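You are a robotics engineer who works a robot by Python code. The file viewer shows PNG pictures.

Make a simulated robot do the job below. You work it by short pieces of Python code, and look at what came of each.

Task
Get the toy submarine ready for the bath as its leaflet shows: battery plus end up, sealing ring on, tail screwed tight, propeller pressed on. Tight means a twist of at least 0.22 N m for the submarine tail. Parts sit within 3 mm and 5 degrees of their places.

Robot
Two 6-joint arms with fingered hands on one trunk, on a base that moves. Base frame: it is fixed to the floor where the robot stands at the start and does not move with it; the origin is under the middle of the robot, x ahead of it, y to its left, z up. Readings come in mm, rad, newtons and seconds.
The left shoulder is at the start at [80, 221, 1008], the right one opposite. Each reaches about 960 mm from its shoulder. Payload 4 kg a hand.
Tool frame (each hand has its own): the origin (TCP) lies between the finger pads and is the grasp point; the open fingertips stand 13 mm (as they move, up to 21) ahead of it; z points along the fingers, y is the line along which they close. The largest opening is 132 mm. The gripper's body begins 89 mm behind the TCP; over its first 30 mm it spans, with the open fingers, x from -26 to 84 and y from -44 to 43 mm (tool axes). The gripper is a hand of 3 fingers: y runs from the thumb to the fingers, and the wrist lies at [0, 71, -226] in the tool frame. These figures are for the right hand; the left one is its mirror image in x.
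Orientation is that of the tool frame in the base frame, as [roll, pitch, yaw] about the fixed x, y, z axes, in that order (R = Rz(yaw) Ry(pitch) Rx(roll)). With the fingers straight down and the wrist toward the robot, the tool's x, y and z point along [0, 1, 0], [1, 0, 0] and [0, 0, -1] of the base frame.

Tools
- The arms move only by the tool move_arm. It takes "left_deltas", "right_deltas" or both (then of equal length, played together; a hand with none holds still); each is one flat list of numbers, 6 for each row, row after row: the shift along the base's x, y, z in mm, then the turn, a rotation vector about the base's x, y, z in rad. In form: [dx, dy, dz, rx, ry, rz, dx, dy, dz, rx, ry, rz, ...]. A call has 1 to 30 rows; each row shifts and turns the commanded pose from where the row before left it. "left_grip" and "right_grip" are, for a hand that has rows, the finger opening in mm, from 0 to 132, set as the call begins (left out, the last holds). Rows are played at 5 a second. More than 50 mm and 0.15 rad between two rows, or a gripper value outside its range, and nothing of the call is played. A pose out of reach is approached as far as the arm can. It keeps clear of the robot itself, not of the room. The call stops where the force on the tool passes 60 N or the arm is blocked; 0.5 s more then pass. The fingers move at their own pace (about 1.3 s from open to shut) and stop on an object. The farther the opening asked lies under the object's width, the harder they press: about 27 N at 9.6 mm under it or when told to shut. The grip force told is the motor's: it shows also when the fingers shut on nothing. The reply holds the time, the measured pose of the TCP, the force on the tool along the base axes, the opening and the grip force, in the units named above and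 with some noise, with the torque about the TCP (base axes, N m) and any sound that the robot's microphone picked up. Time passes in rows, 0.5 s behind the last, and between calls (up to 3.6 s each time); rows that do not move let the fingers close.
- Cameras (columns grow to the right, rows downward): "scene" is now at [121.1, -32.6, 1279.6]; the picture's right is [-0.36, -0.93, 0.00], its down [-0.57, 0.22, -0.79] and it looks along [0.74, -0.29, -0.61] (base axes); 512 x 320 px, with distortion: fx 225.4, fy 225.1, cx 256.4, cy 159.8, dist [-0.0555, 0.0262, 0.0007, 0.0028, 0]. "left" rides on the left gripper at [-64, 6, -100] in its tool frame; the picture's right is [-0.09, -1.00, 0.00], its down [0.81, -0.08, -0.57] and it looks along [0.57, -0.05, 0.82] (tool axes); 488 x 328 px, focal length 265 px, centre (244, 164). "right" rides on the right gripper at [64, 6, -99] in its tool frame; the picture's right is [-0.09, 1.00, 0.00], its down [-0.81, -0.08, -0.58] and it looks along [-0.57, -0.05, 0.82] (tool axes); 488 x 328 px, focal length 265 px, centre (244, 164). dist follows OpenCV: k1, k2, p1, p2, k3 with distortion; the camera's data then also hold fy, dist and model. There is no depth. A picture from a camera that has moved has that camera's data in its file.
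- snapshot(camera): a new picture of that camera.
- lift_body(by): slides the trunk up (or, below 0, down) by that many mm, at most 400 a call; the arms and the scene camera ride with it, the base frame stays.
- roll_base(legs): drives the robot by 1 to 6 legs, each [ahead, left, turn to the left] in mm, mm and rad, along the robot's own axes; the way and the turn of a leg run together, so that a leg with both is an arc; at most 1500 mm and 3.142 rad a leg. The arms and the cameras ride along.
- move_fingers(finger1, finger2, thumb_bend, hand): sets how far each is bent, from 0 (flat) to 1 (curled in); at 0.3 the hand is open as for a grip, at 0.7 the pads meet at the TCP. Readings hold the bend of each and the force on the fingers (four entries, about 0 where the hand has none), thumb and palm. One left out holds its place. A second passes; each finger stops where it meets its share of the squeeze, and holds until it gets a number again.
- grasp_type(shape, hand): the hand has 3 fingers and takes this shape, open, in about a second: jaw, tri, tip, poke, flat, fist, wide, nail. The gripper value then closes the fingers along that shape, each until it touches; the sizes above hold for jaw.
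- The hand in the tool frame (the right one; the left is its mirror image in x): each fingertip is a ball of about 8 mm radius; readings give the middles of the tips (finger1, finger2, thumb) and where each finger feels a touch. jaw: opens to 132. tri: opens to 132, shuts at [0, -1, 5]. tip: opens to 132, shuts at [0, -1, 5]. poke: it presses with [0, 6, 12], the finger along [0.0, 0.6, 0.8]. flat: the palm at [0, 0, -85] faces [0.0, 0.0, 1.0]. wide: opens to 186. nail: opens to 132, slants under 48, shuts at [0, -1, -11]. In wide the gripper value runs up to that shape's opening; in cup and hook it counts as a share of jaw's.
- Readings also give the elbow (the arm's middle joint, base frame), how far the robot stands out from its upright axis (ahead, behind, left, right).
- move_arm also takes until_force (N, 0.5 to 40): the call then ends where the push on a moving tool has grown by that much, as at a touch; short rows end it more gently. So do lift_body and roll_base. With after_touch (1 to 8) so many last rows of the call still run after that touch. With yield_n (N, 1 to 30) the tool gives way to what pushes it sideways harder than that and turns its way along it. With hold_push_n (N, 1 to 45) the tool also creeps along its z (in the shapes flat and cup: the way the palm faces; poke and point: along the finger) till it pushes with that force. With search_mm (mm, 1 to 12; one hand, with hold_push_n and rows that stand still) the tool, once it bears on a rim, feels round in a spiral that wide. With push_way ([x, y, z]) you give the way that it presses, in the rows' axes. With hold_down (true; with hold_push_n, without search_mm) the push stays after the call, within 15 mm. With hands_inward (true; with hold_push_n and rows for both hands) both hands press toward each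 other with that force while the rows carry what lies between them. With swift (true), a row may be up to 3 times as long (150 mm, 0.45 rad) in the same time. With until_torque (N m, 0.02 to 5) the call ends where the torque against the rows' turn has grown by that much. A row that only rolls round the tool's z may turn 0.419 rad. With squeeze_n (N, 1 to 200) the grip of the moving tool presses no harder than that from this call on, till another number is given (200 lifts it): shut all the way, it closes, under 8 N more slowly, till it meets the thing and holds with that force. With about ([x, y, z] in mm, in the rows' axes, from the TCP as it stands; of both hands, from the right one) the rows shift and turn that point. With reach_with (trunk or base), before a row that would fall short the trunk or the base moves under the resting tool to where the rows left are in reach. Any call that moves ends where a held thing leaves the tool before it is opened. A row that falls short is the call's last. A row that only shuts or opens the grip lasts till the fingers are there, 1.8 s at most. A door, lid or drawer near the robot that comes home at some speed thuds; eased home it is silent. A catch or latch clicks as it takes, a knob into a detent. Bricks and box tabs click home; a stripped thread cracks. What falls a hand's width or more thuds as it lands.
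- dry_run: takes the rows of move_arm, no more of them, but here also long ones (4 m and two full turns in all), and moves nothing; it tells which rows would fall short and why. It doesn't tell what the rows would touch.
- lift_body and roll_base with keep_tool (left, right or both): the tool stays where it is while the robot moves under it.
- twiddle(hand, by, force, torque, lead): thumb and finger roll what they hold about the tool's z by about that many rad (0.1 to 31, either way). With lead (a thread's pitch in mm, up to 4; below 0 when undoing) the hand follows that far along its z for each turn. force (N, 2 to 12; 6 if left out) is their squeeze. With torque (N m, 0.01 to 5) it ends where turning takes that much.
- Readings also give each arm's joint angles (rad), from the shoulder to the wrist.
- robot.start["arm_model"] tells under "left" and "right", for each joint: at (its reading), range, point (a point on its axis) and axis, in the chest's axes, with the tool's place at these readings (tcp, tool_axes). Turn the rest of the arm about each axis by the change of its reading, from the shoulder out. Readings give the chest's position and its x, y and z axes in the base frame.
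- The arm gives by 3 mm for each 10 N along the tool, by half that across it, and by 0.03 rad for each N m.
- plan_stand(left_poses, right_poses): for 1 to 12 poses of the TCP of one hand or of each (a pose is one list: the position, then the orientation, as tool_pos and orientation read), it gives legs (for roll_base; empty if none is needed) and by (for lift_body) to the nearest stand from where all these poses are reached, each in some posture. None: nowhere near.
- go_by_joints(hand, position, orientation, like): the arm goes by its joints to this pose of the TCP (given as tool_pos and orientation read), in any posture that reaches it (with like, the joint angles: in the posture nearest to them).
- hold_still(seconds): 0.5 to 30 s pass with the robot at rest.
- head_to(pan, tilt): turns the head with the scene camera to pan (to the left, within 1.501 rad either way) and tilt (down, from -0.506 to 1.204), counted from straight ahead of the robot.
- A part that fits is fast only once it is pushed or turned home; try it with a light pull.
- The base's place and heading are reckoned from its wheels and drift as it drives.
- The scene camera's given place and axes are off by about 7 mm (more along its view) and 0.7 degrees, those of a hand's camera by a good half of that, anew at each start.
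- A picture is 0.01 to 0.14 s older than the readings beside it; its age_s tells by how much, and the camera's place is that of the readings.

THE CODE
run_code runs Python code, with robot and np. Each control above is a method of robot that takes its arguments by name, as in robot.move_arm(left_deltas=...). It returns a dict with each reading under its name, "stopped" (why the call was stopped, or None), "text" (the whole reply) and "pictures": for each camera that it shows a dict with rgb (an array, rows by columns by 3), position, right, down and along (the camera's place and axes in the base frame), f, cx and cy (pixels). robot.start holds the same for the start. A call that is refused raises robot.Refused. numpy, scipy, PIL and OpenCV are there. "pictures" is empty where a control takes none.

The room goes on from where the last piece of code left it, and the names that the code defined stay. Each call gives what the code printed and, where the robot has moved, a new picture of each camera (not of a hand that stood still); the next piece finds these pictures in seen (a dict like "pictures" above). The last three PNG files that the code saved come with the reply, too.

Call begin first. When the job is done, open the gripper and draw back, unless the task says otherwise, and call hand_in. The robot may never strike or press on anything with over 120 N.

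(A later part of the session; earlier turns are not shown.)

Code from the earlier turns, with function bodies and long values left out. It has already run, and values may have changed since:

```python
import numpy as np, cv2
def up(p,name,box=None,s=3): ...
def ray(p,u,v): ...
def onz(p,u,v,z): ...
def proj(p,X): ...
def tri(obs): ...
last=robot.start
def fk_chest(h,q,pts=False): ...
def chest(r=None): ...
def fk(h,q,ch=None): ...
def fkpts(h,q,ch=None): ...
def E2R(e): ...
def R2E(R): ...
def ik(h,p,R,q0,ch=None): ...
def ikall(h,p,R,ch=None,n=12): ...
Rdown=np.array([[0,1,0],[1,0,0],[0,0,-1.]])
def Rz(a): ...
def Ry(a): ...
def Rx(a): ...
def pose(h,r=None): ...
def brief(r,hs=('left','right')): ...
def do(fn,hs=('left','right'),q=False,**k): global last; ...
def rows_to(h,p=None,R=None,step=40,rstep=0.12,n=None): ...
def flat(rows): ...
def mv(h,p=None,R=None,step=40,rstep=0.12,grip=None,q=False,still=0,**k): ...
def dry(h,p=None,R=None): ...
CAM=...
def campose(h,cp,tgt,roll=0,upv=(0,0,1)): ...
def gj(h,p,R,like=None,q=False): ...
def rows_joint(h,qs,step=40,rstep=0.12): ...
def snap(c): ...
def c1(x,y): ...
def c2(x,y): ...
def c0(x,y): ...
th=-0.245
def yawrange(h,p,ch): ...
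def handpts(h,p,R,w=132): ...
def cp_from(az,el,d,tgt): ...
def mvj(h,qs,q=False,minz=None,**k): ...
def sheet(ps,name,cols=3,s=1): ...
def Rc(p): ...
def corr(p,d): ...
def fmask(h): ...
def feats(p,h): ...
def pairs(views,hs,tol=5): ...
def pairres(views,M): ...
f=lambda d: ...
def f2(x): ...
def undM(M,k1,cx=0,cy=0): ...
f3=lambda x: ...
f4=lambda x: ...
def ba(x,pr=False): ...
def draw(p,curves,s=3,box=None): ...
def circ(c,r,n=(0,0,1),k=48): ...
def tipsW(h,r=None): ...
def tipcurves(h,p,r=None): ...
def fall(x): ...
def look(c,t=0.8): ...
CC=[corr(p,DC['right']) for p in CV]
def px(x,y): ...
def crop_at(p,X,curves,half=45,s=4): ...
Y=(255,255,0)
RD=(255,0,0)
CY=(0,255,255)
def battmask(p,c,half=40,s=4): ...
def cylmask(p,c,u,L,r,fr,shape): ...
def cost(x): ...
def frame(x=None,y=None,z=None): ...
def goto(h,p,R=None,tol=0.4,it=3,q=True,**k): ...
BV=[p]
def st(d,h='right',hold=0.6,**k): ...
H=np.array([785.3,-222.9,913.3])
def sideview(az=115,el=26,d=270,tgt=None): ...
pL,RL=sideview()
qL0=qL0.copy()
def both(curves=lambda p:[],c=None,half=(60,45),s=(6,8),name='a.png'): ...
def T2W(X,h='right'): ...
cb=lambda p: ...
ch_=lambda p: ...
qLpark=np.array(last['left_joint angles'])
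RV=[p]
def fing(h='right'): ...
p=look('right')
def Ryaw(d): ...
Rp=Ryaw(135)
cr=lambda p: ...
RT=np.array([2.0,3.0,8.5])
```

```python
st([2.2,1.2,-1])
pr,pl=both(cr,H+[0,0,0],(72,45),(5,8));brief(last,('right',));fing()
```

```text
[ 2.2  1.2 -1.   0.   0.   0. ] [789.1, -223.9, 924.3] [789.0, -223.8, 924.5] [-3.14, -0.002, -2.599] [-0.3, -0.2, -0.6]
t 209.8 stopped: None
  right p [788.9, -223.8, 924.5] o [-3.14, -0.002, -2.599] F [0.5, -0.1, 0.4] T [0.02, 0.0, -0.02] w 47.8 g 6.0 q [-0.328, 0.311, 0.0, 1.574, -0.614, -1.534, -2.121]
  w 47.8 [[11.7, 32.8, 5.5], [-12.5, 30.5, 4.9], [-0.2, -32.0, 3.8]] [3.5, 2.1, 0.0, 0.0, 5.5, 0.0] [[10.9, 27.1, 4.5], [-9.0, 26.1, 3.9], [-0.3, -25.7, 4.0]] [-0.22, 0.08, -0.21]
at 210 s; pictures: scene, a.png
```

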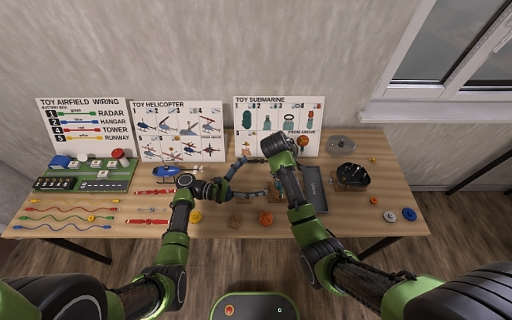

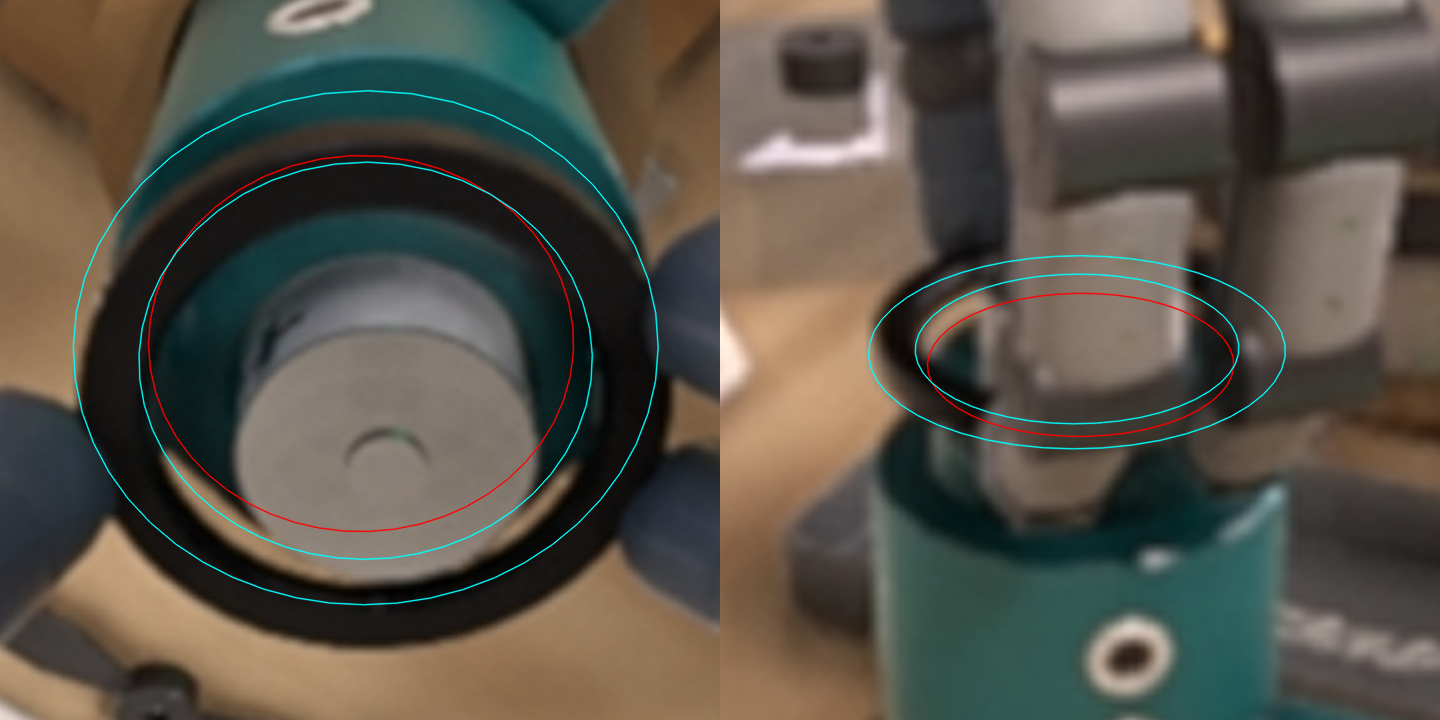

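```python
s_=robot.snapshot(camera='right');raw_=s_['pictures']['right'];p_,R_=pose('right')
print(s_['text']);print(R_.T@(raw_['position']-p_),CAM['right']['p'],R_.T@raw_['along'],CAM['right']['a'])
for P in RV+BV:
    p_,R_=pose('right',P['r']);print(R_.T@(P['position']-p_),R_.T@P['along'])
p_,R_=pose('right');print(R_.T@(pr['position']-p_),R_.T@pr['along'])
```

```text
taken
[  61.615    7.211 -100.089] [ 65.01    5.326 -99.214] [-0.574 -0.053  0.817] [-0.573 -0.051  0.818]
[ 65.867   6.64  -96.113] [-0.574 -0.057  0.817]
[ 64.415   5.854 -98.229] [-0.574 -0.058  0.817]
[ 62.656   7.206 -97.029] [-0.574 -0.059  0.817]
[ 67.233   6.646 -97.542] [-0.575 -0.057  0.816]
[ 63.348   7.789 -98.92 ] [-0.574 -0.058  0.816]
at 210 s; pictures: none, as the robot has not moved
```

```python
r=do('move_arm',('right',),right_deltas=[0,0,-1,0,0,0]*17,until_force=2)
pr,pl=both(lambda p:[],H+[0,0,-5],(72,45),(5,8));brief(last,('right',));fing()
```

```text
t 214.2 stopped: stopped in row 17 (right hand): the force on the tool changed by as much as was asked; the commanded pose now lies on the row's line, as far along as the tool got
  right p [789.2, -221.7, 908.3] o [3.141, -0.002, -2.599] F [-0.9, 0.0, -0.3] T [0.0, 0.02, 0.02] w 47.7 g 6.3 q [-0.33, 0.304, 0.0, 1.539, -0.614, -1.501, -2.094]
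t 214.8 stopped: None
  right p [789.4, -222.6, 908.8] o [3.141, -0.002, -2.599] F [0.5, 0.7, 1.3] T [0.07, 0.05, -0.01] w 47.7 g 5.5 q [-0.328, 0.304, 0.0, 1.538, -0.614, -1.499, -2.094]
  w 47.7 [[11.7, 32.8, 5.5], [-12.5, 30.5, 4.9], [-0.2, -32.0, 3.8]] [3.4, 3.0, 0.1, 0.1, 5.4, 0.1] [[10.4, 27.2, 6.2], [-9.4, 25.8, 5.6], [0.7, -25.0, 4.6]] [0.18, 0.22, 0.99]
at 215 s; pictures: scene, right, a.png
```

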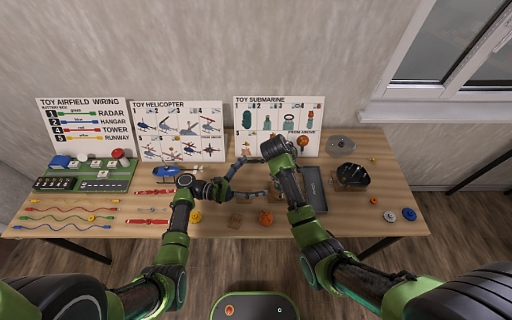

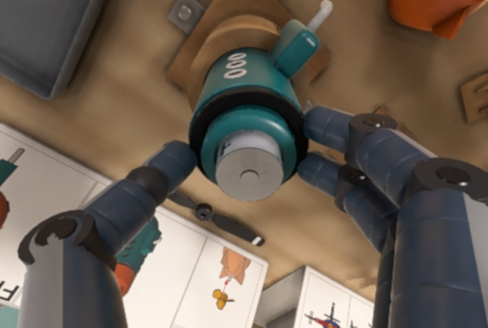

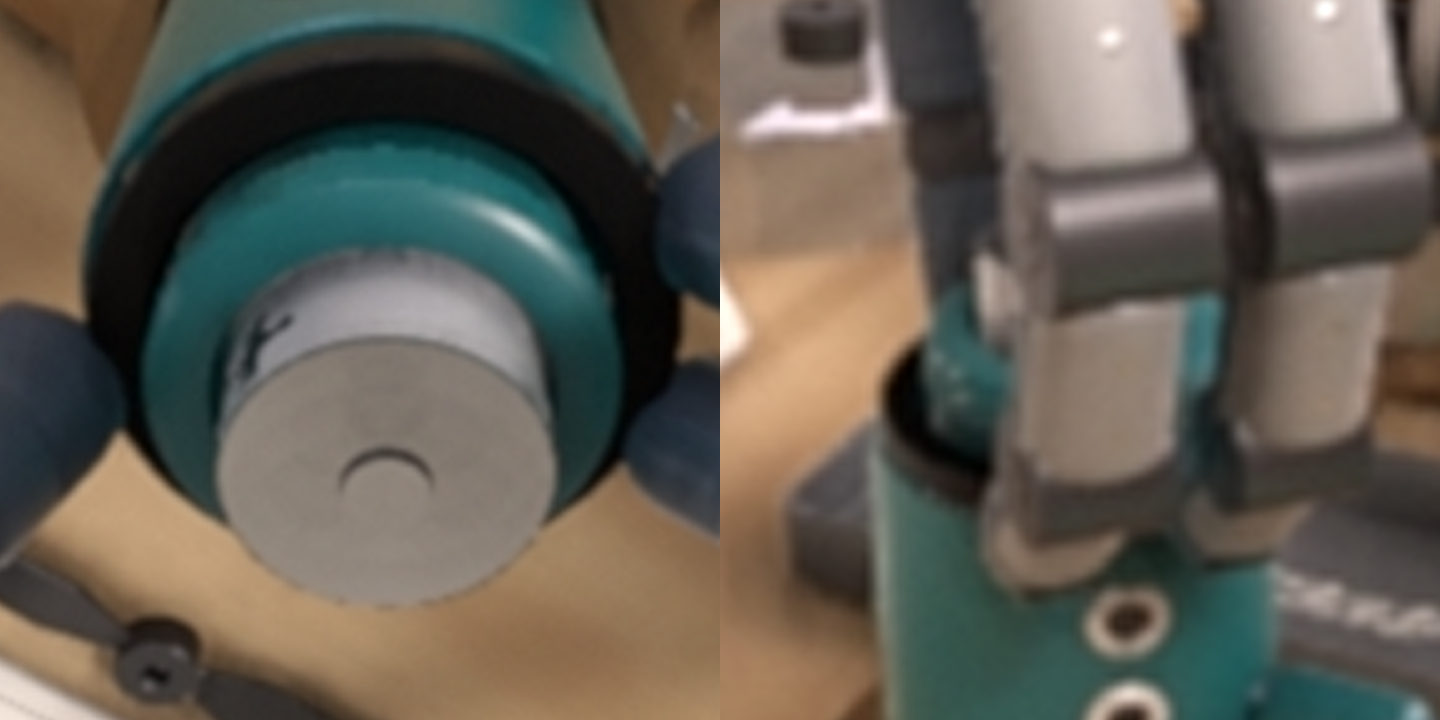

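```python
r=do('move_arm',('right',),right_deltas=[0]*6*3,right_grip=70)
r=do('move_arm',('right',),right_deltas=[0,0,10,0,0,0]*6)
pr,pl=both(lambda p:[],H+[0,0,-5],(45,45),(8,8));L1=pl
```

```text
t 216.3 stopped: None
  right p [789.5, -222.8, 908.3] o [-3.14, -0.002, -2.599] F [0.1, 0.6, -0.2] T [0.02, -0.02, 0.0] w 69.1 g 0.0 q [-0.328, 0.302, 0.0, 1.538, -0.616, -1.497, -2.094]
t 218.0 stopped: None
  right p [789.6, -221.9, 968.9] o [-3.14, -0.002, -2.599] F [-1.1, -0.5, 0.1] T [0.0, -0.02, 0.02] w 69.1 g 0.2 q [-0.33, 0.34, 0.0, 1.66, -0.614, -1.628, -2.185]
at 219 s; pictures: scene, right, a.png
```

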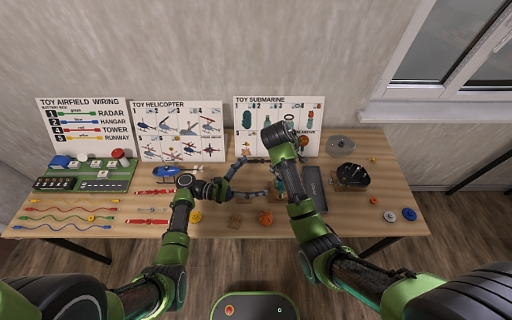

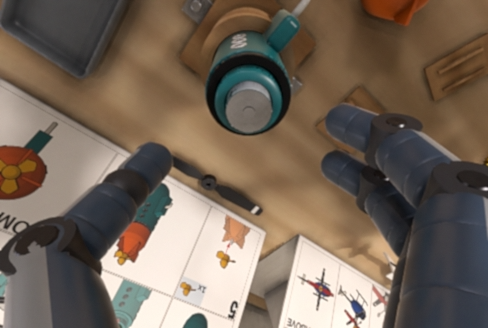

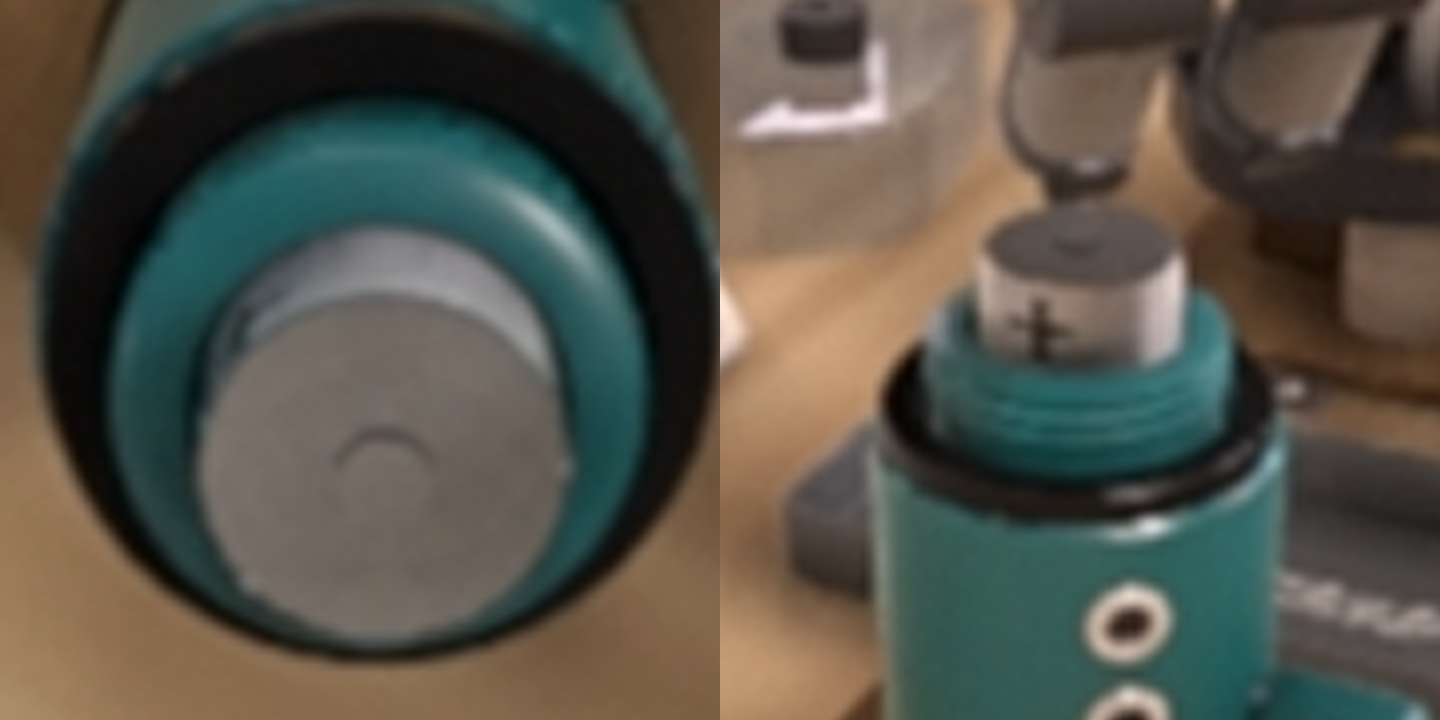

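```python
r=mvj('left',[qL0,qLpark],minz=930,q=True)
Tt=np.array([671.3,-125.6,760.])
Rt=Ryaw(170)
r=mv('right',Tt+[0,0,210],Rt,step=25,rstep=0.1,grip=85)
TV=[look('right')]
r=mv('right',Tt+[0,0,95],Rt,step=20,still=1)
p=look('right');TV.append(p)
ct=lambda p:[(circ(Tt,28),Y),(circ(Tt+[0,0,28],28),CY),(Tt+[0,0,67.5],RD)]
sheet([crop_at(p,Tt+[0,0,35],ct(p),40,4.5.__round__()) if False else cv2.resize(crop_at(p,Tt+[0,0,35],ct(p),hf,sc),(360,360)) for p,hf,sc in [(c,36,5) for c in CC[:6]]+[(TV[0],45,4),(TV[1],60,3)]],'a.png',4)
```

```text
t 224.1 stopped: None
  right p [673.2, -126.3, 967.4] o [3.141, 0.0, -1.991] F [0.5, 0.0, 0.2] T [0.05, 0.0, 0.02] w 84.4 g 0.0 q [-0.539, 0.017, 0.0, 2.087, -0.435, -1.541, -2.543]
t 226.5 stopped: None
  right p [668.2, -125.6, 856.0] o [3.14, 0.0, -1.993] F [-0.1, 0.5, 0.3] T [0.01, 0.0, 0.01] w 84.4 g 0.1 q [-0.546, -0.07, 0.0, 1.845, -0.464, -1.248, -2.389]
at 227 s; pictures: scene, right, left, a.png
```

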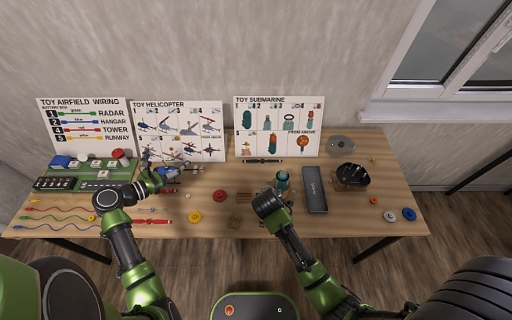

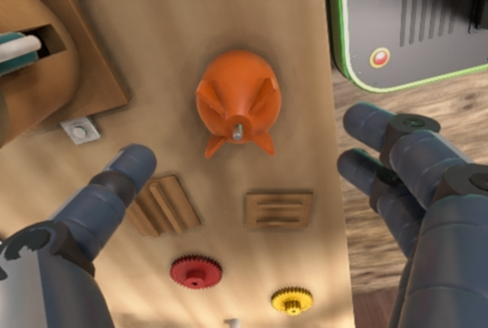

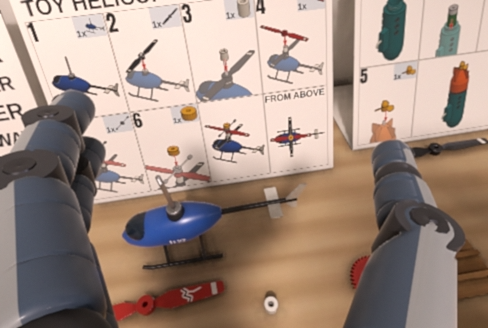

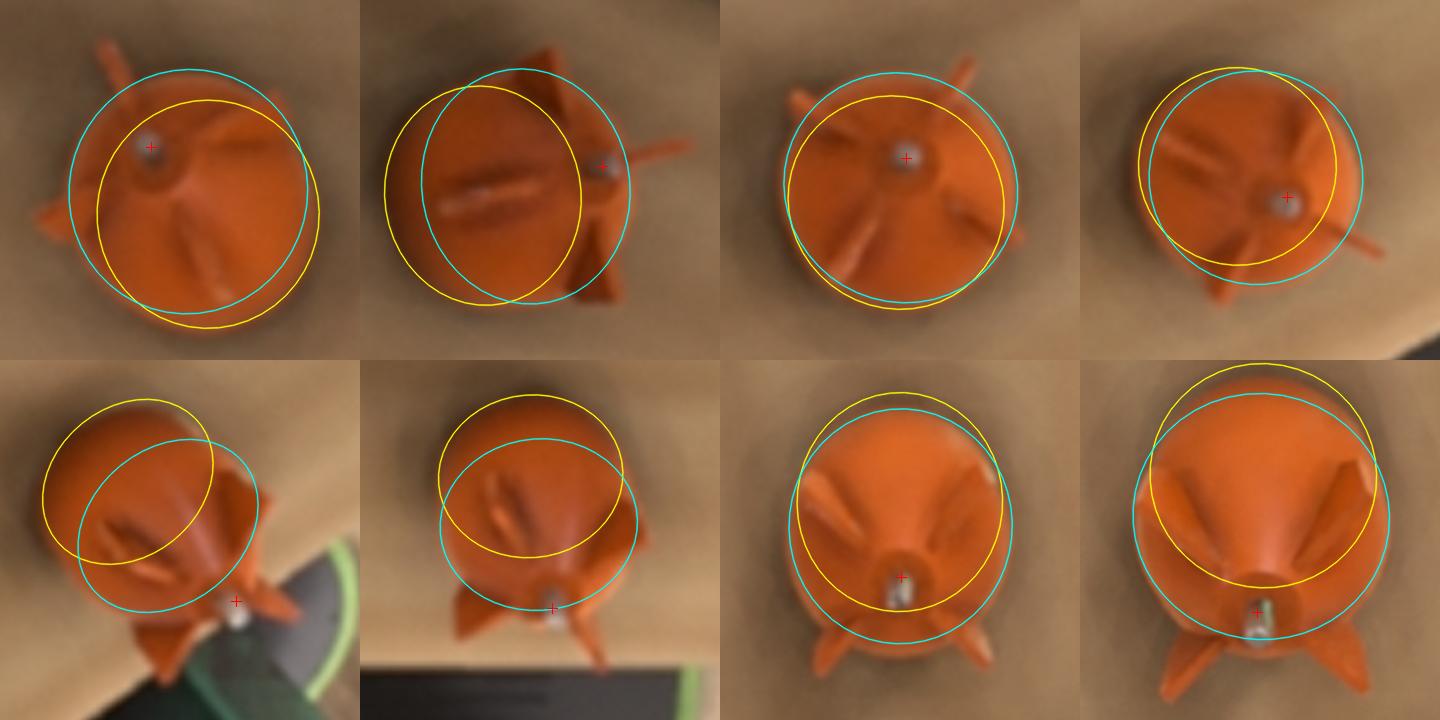

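```python
Tt=np.array([671.6,-124.3,760.])
d=Tt+[0,0,23.5]-np.array([670.3,-125.6,855.3])
r=do('move_arm',('right',),right_deltas=flat([np.r_[d/12,0,0,0]]*12+[[0]*6]),right_grip=74,until_force=3)
p=look('right');TV.append(p);fing()
up(draw(p,[(circ(Tt,28),Y),(circ(Tt+[0,0,18],28),CY)]),'a.png',None,1)
```

```text
t 230.8 stopped: None
  right p [670.1, -123.0, 784.8] o [3.14, 0.0, -1.991] F [0.3, 0.2, -0.6] T [0.01, -0.01, -0.01] w 73.0 g 0.1 q [-0.55, -0.063, 0.0, 1.628, -0.508, -1.063, -2.279]
  w 73.0 [[12.2, 44.5, 5.2], [-11.7, 45.0, 5.1], [0.8, -46.0, 4.4]] [0.0, 0.0, 0.0, 0.0, 0.0, 0.0] None [-0.18, 0.01, -0.14]
at 232 s; pictures: scene, right, a.png
```

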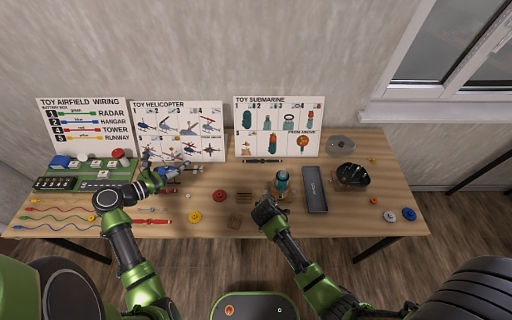

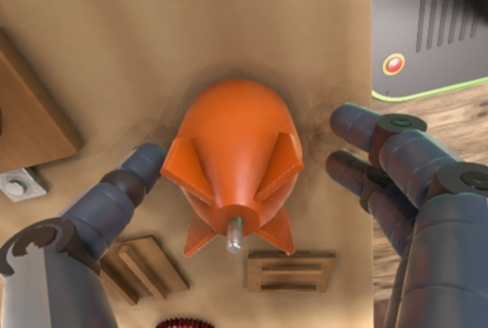

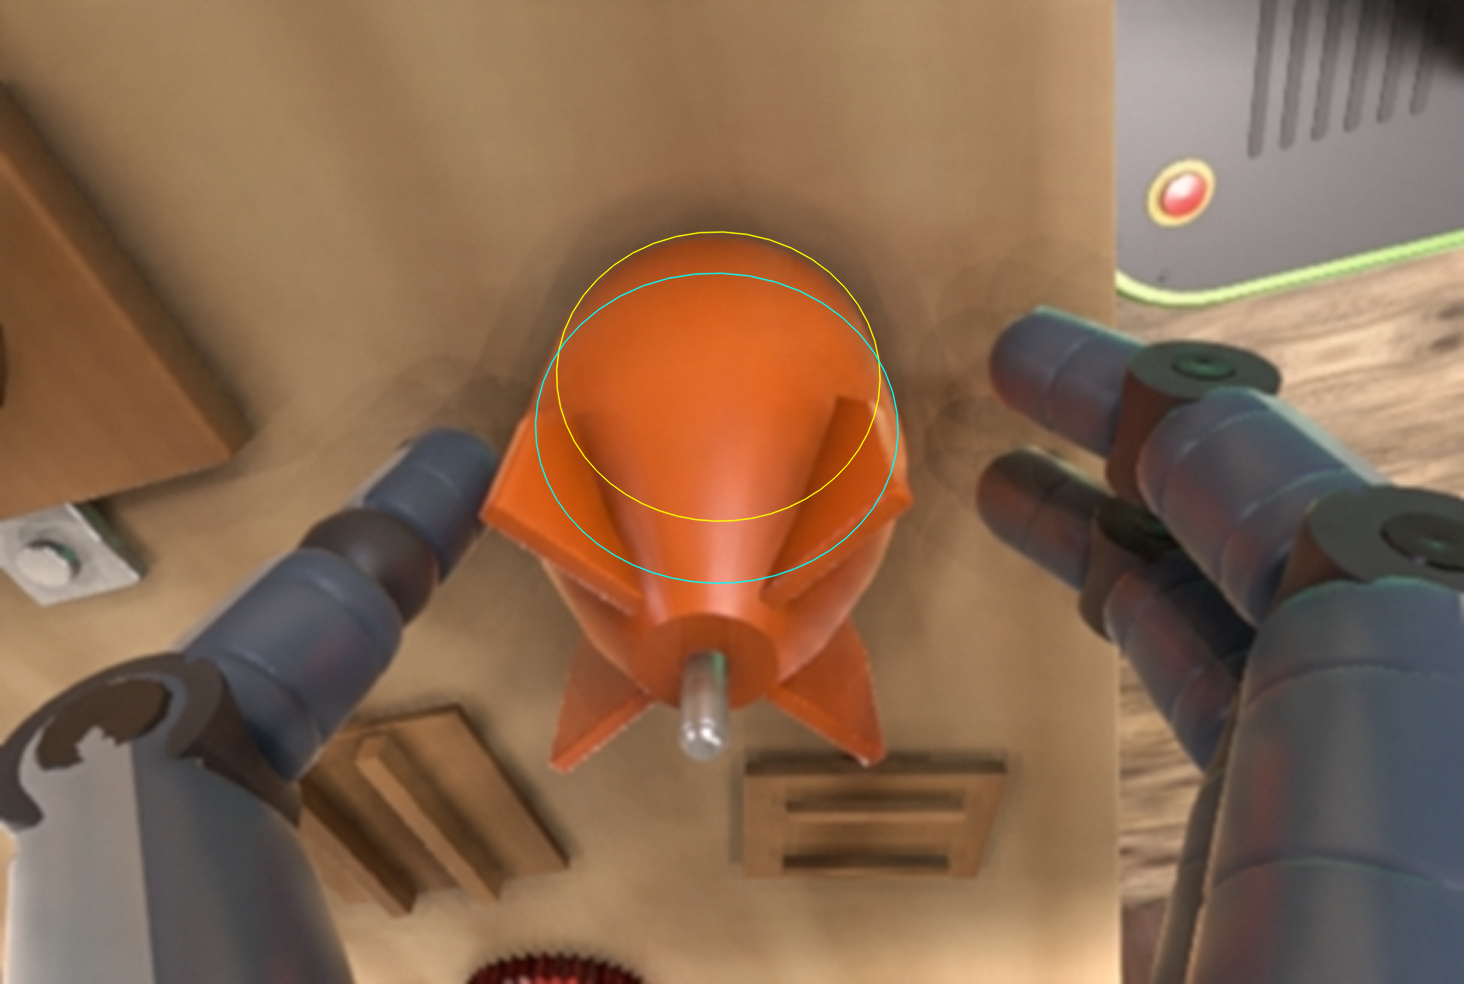

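```python
st(-Rt[:,1]*3.7+Rt[:,0]*0.5)
p=look('right');TV.append(p)
r=do('move_arm',('right',),right_deltas=[0]*6*3,right_grip=0,squeeze_n=12)
p2=look('right');fing();brief(last,('right',))
sheet([cv2.resize(x['rgb'][60:280,120:380],None,fx=3,fy=3,interpolation=cv2.INTER_CUBIC) for x in (p,p2)],'a.png',2)
```

```text
[ 3.175 -1.964  0.     0.     0.     0.   ] [672.8, -125.9, 785.7] [672.9, -125.8, 785.7] [3.14, 0.0, -1.991] [-0.6, 0.1, 0.1]
t 235.7 stopped: None
  right p [672.8, -125.8, 785.5] o [3.14, 0.0, -1.991] F [-0.4, 0.3, -0.7] T [0.0, 0.01, 0.0] w 49.5 g 11.6 q [-0.541, -0.056, 0.0, 1.62, -0.504, -1.059, -2.288]
  w 49.5 [[12.3, 32.7, 4.6], [-11.6, 32.8, 4.9], [0.2, -32.9, 4.5]] [5.8, 5.6, 0.0, 0.0, 11.4, 0.0] [[10.3, 26.8, 4.7], [-9.4, 28.4, 5.0], [-0.2, -26.1, 4.5]] [0.1, 0.17, -0.45]
t 236.5 stopped: None
  right p [672.9, -125.8, 785.5] o [3.14, 0.0, -1.991] F [0.8, -0.1, 0.1] T [-0.03, 0.04, 0.02] w 49.5 g 12.1 q [-0.541, -0.056, 0.0, 1.62, -0.504, -1.059, -2.288]
at 237 s; pictures: scene, right, a.png
```

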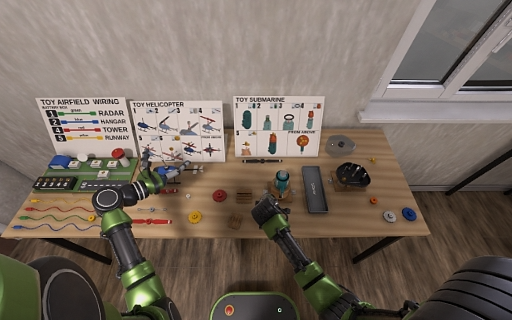

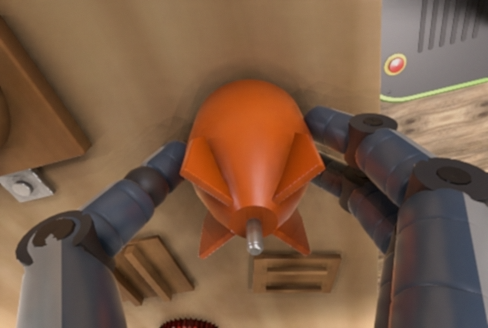

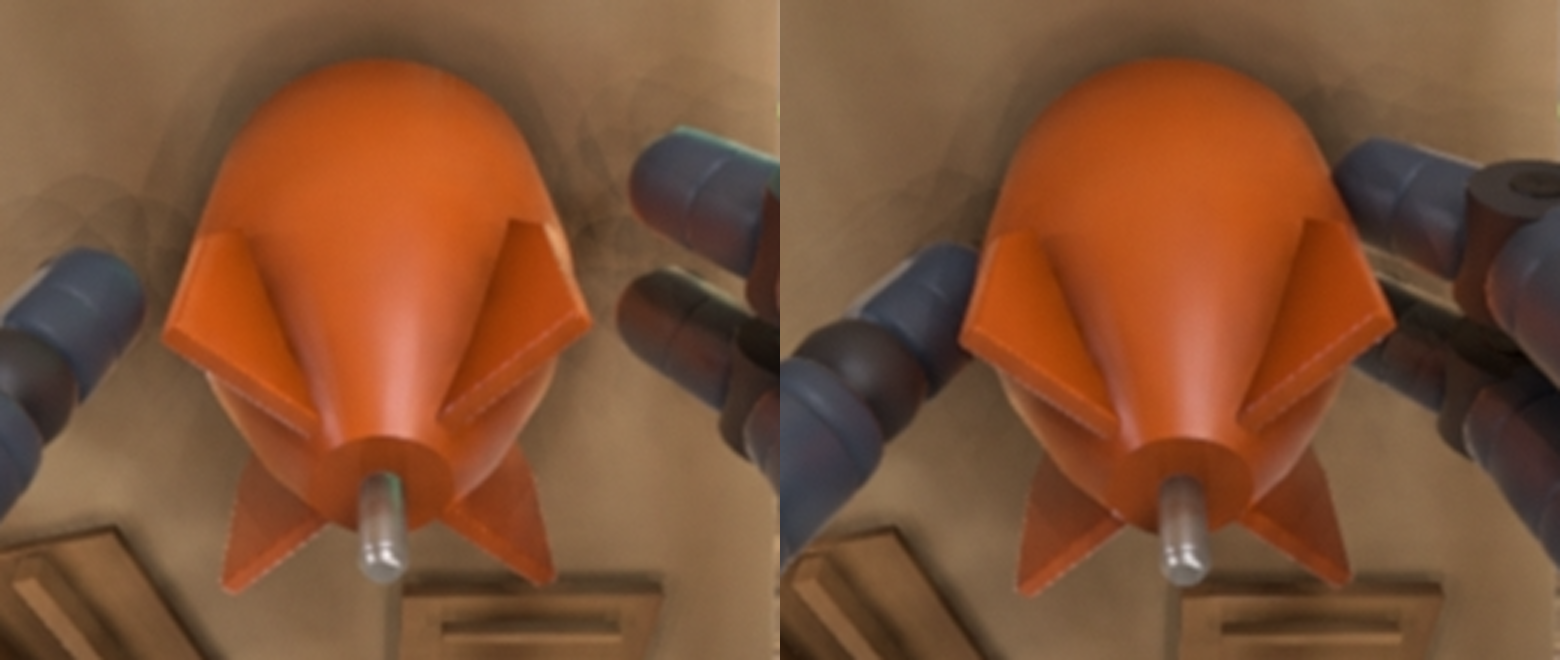

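```python
TG=p2
r=do('move_arm',('right',),right_deltas=[0]*6*2+[0,0,5,0,0,0]*4,squeeze_n=20);fing()
r=mv('right',[672.5,-125,985],step=25,q=True)
Rs=Ryaw(175);TT=np.array([0.3,1.05,25])
Hh=np.array([787.0,-222.3,913.3])
r=mv('right',Hh-Rs@TT*[1,1,0]+[0,0,72],Rs,step=20)
r=mvj('left',[qL0],minz=950,q=True)
r=mv('left',pL,RL,step=20,until_force=8,q=True)
r=do('move_arm',('right',),right_deltas=[0,0,-5,0,0,0]*5,until_force=2)
ctl=lambda p:[(circ(H,20),RD),(T2W(circ(TT,28)),CY)]
pr,pl=both(ctl,H+[0,0,15],(90,60),(4,6));brief(last);fing()
```

```text
t 238.1 stopped: None
  right p [671.8, -125.6, 803.6] o [3.14, 0.002, -1.993] F [0.5, 0.3, -1.8] T [-0.02, -0.01, -0.01] w 49.0 g 20.1 q [-0.541, -0.063, 0.0, 1.684, -0.49, -1.108, -2.318]
  w 49.0 [[12.3, 32.7, 4.6], [-11.6, 32.8, 4.9], [0.3, -31.5, 2.8]] [9.6, 9.5, 0.0, 0.0, 18.8, 0.0] [[9.9, 27.5, 5.7], [-8.7, 28.3, 4.6], [0.2, -26.1, 3.0]] None
t 242.4 stopped: None
  right p [789.4, -224.9, 983.4] o [-3.138, 0.001, -1.904] F [-0.3, -0.9, -0.8] T [0.01, 0.0, 0.0] w 49.0 g 20.2 q [-0.246, 0.272, 0.0, 1.805, -0.216, -1.407, -2.845]
t 252.1 stopped: None
  right p [787.1, -224.2, 959.0] o [-3.138, 0.001, -1.904] F [0.7, -0.5, -0.4] T [0.02, 0.01, -0.04] w 49.0 g 19.8 q [-0.25, 0.244, 0.0, 1.768, -0.222, -1.344, -2.829]
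t 252.7 stopped: None
  left p [758.3, -90.7, 995.0] o [0.524, 1.402, -0.848] F [0.4, 0.5, -0.3] T [0.01, 0.02, -0.01] w 132.0 g 0.0 q [0.045, 0.131, 0.0, 1.281, 1.58, -1.878, -0.309]
  right p [787.0, -224.3, 959.0] o [-3.138, 0.001, -1.904] F [-0.2, 0.0, -0.1] T [-0.02, 0.02, 0.0] w 49.0 g 20.1 q [-0.25, 0.244, 0.0, 1.768, -0.222, -1.344, -2.829]
  w 49.0 [[12.3, 31.8, 4.7], [-11.6, 32.8, 4.9], [0.3, -31.5, 2.8]] [10.2, 9.4, 0.0, 0.1, 19.2, 0.1] [[9.8, 26.7, 5.5], [-9.4, 28.2, 5.0], [-0.2, -26.7, 3.1]] [0.08, -0.23, -0.29]
at 253 s; pictures: scene, right, left, a.png
```

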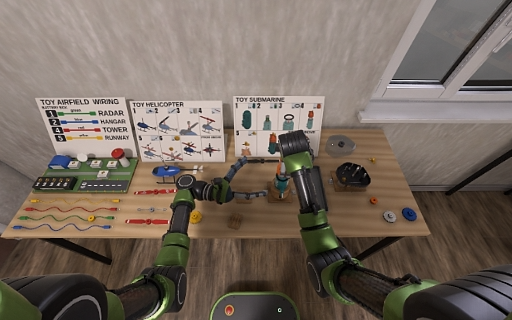

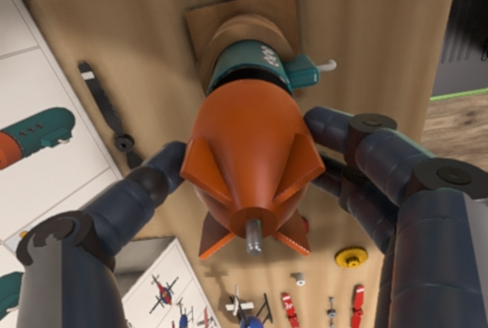

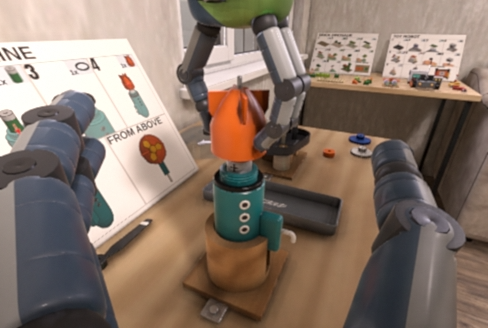

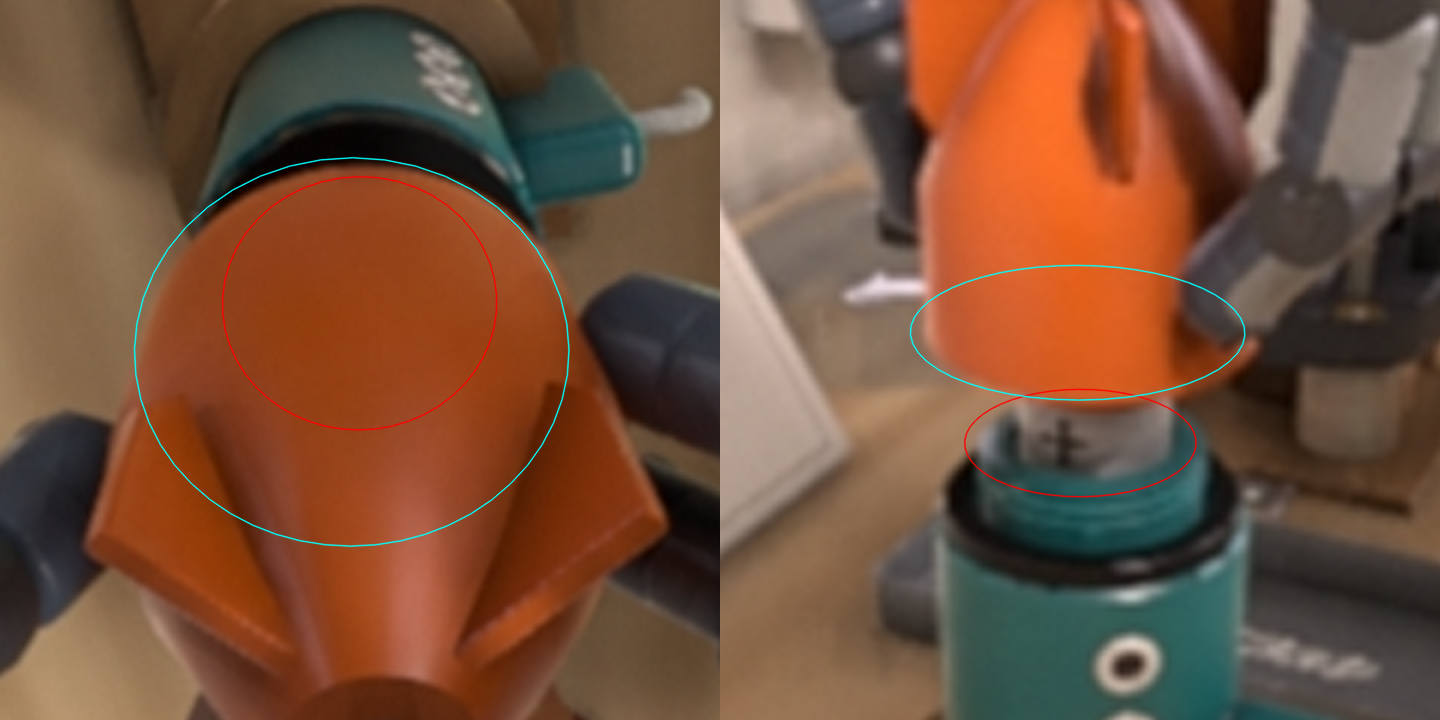

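```python
r=do('move_arm',('right',),right_deltas=[0,0,-2,0,0,0]*8,until_force=2)
pr,pl=both(lambda p:[],H+[0,0,0],(72,45),(5,8));brief(last,('right',));fing()
print(proj(pr,H),proj(pl,H))
```

```text
t 254.7 stopped: None
  right p [787.2, -224.8, 941.9] o [3.141, 0.0, -1.898] F [0.5, -1.0, -0.6] T [-0.02, 0.05, -0.01] w 49.0 g 19.4 q [-0.248, 0.232, 0.0, 1.735, -0.218, -1.299, -2.827]
t 255.2 stopped: None
  right p [787.3, -224.8, 941.9] o [-3.14, 0.0, -1.898] F [0.1, -0.2, -0.8] T [0.02, -0.03, 0.03] w 49.0 g 20.0 q [-0.248, 0.232, 0.0, 1.735, -0.218, -1.297, -2.827]
  w 49.0 [[12.3, 31.8, 4.7], [-11.6, 32.8, 4.9], [0.3, -31.5, 2.8]] [10.3, 9.4, 0.0, 0.0, 19.2, 0.0] [[10.4, 27.1, 5.5], [-9.3, 28.3, 4.9], [0.8, -25.5, 2.7]] [0.21, 0.19, -0.36]
[249.862 128.88 ] [236.939 167.426]
at 255 s; pictures: scene, right, a.png
```

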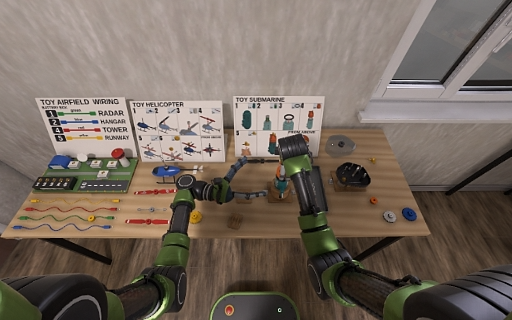

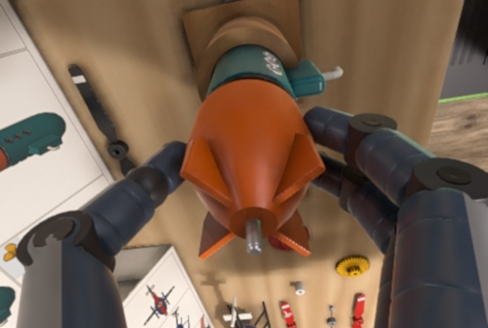

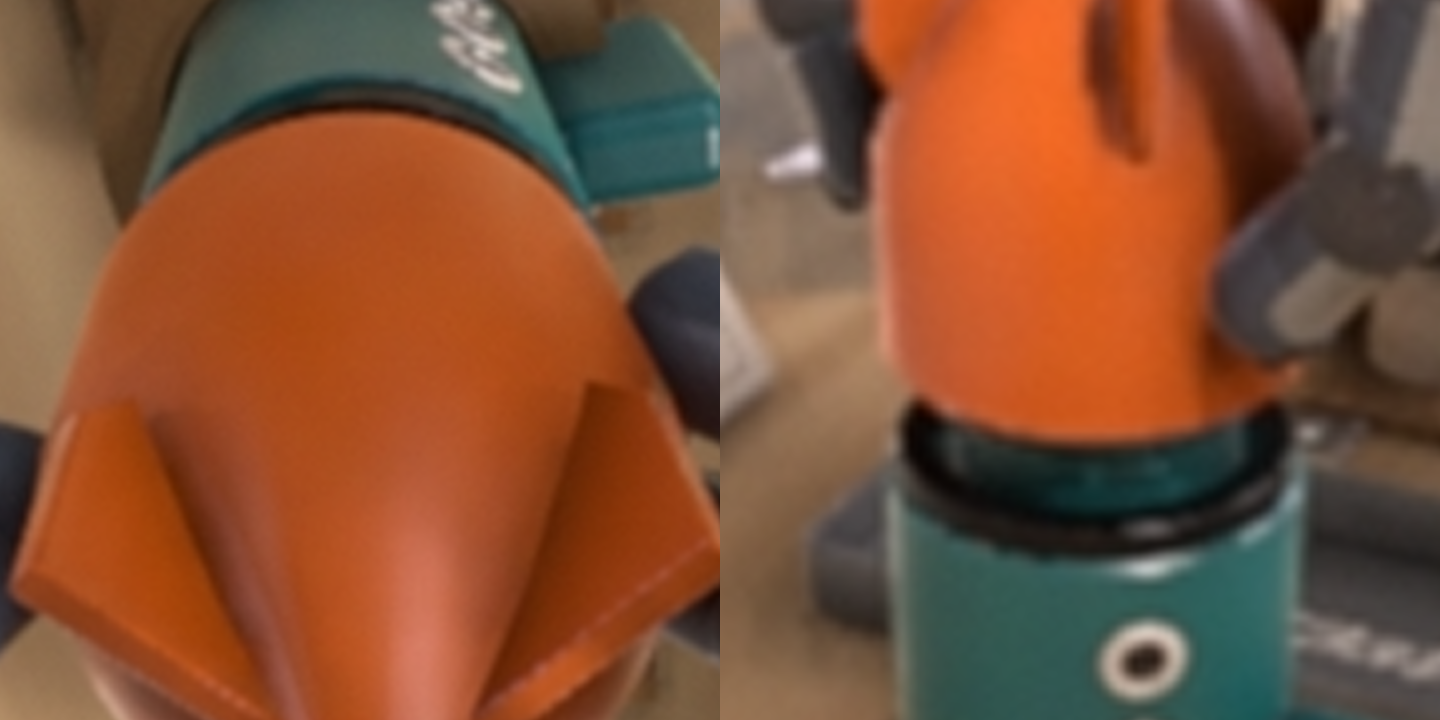

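```python
st([0.0,1.5,0])
r=do('move_arm',('right',),right_deltas=[0,0,-0.75,0,0,0]*20,until_force=3)
pr,pl=both(lambda p:[],H+[0,0,0],(72,45),(5,8));brief(last,('right',));fing()
```

```text
[0.  1.5 0.  0.  0.  0. ] [786.6, -222.6, 942.2] [786.9, -222.5, 942.2] [-3.14, 0.0, -1.898] [0.4, -0.4, -0.2]
t 258.9 stopped: stopped in row 9 (right hand): the force on the tool changed by as much as was asked; the commanded pose now lies on the row's line, as far along as the tool got
  right p [788.3, -222.2, 937.6] o [3.141, 0.0, -1.898] F [-1.0, 0.0, -1.4] T [0.02, 0.09, -0.03] w 49.2 g 20.1 q [-0.25, 0.232, 0.0, 1.724, -0.22, -1.29, -2.822]
t 259.5 stopped: None
  right p [788.3, -222.2, 937.6] o [3.141, 0.0, -1.898] F [-2.3, 1.0, -1.1] T [0.03, 0.04, 0.01] w 49.2 g 20.3 q [-0.25, 0.23, 0.0, 1.724, -0.22, -1.29, -2.822]
  w 49.2 [[12.3, 31.8, 4.7], [-11.5, 31.4, 4.7], [-0.2, -32.9, 2.6]] [10.5, 10.5, 0.1, 0.0, 19.7, 0.0] [[10.0, 27.1, 5.2], [-9.3, 27.0, 5.1], [0.7, -27.2, 2.6]] [-0.64, 0.42, -0.3]
at 260 s; pictures: scene, right, a.png
```

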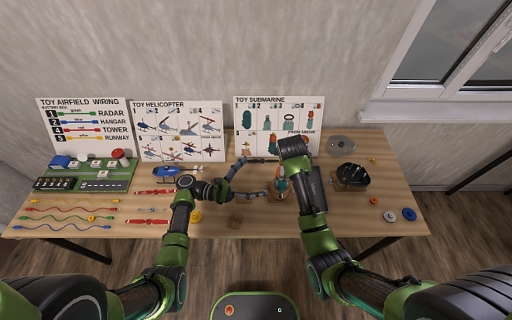

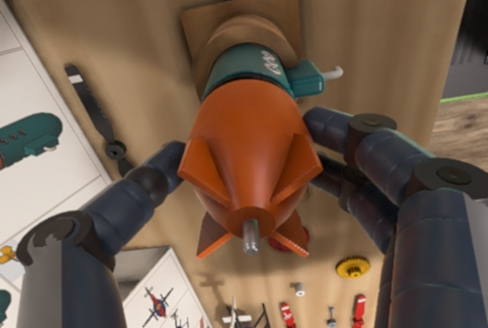

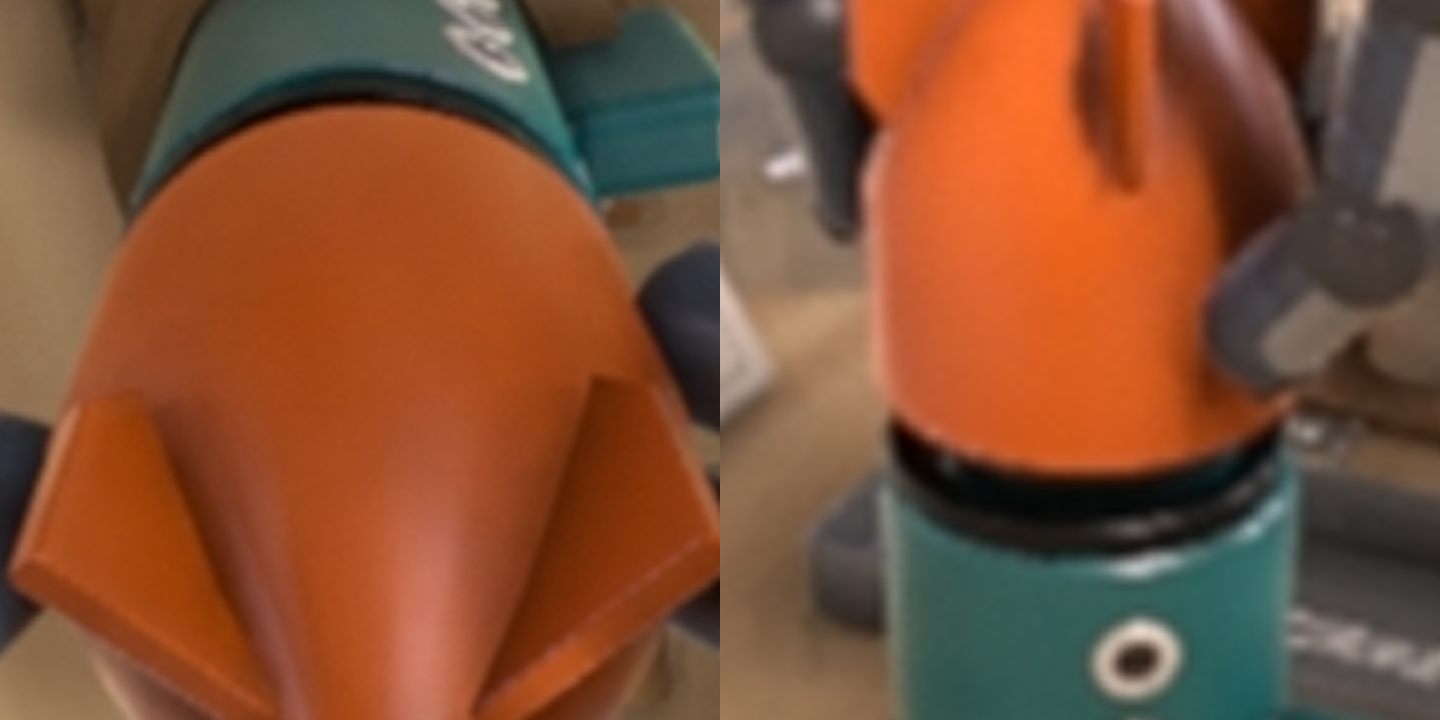

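```python
r=do('move_arm',('right',),right_deltas=[0]*6*8,hold_push_n=5);fing()
pr,pl=both(lambda p:[],H+[0,0,0],(72,45),(5,8));brief(last,('right',));fing()
up(pl,'b.png',(170,70,320,260),5)
```

```text
t 261.3 stopped: None
  right p [788.6, -221.8, 937.3] o [-3.141, 0.0, -1.897] F [-2.5, -0.2, 3.5] T [0.02, 0.12, -0.05] w 49.2 g 20.2 q [-0.251, 0.232, 0.0, 1.721, -0.22, -1.288, -2.82]
  w 49.2 [[12.3, 31.8, 4.7], [-11.5, 31.4, 4.7], [-0.2, -32.9, 2.6]] [11.2, 11.0, 0.0, 0.0, 19.9, 0.0] [[9.9, 27.3, 5.6], [-9.4, 27.8, 5.4], [-0.1, -27.3, 3.6]] [-1.51, -0.02, 3.9]
t 261.9 stopped: None
  right p [788.6, -221.7, 937.3] o [-3.141, 0.0, -1.897] F [-1.9, -0.3, 3.0] T [0.02, 0.08, -0.04] w 49.2 g 20.0 q [-0.251, 0.232, 0.0, 1.721, -0.22, -1.286, -2.82]
  w 49.2 [[12.3, 31.8, 4.7], [-11.5, 31.4, 4.7], [-0.2, -32.9, 2.6]] [11.1, 11.1, 0.1, 0.0, 20.1, 0.0] [[9.8, 26.7, 4.8], [-8.7, 27.0, 5.1], [0.4, -26.7, 3.4]] [-1.49, 0.15, 3.68]
at 262 s; pictures: scene, a.png, b.png
```

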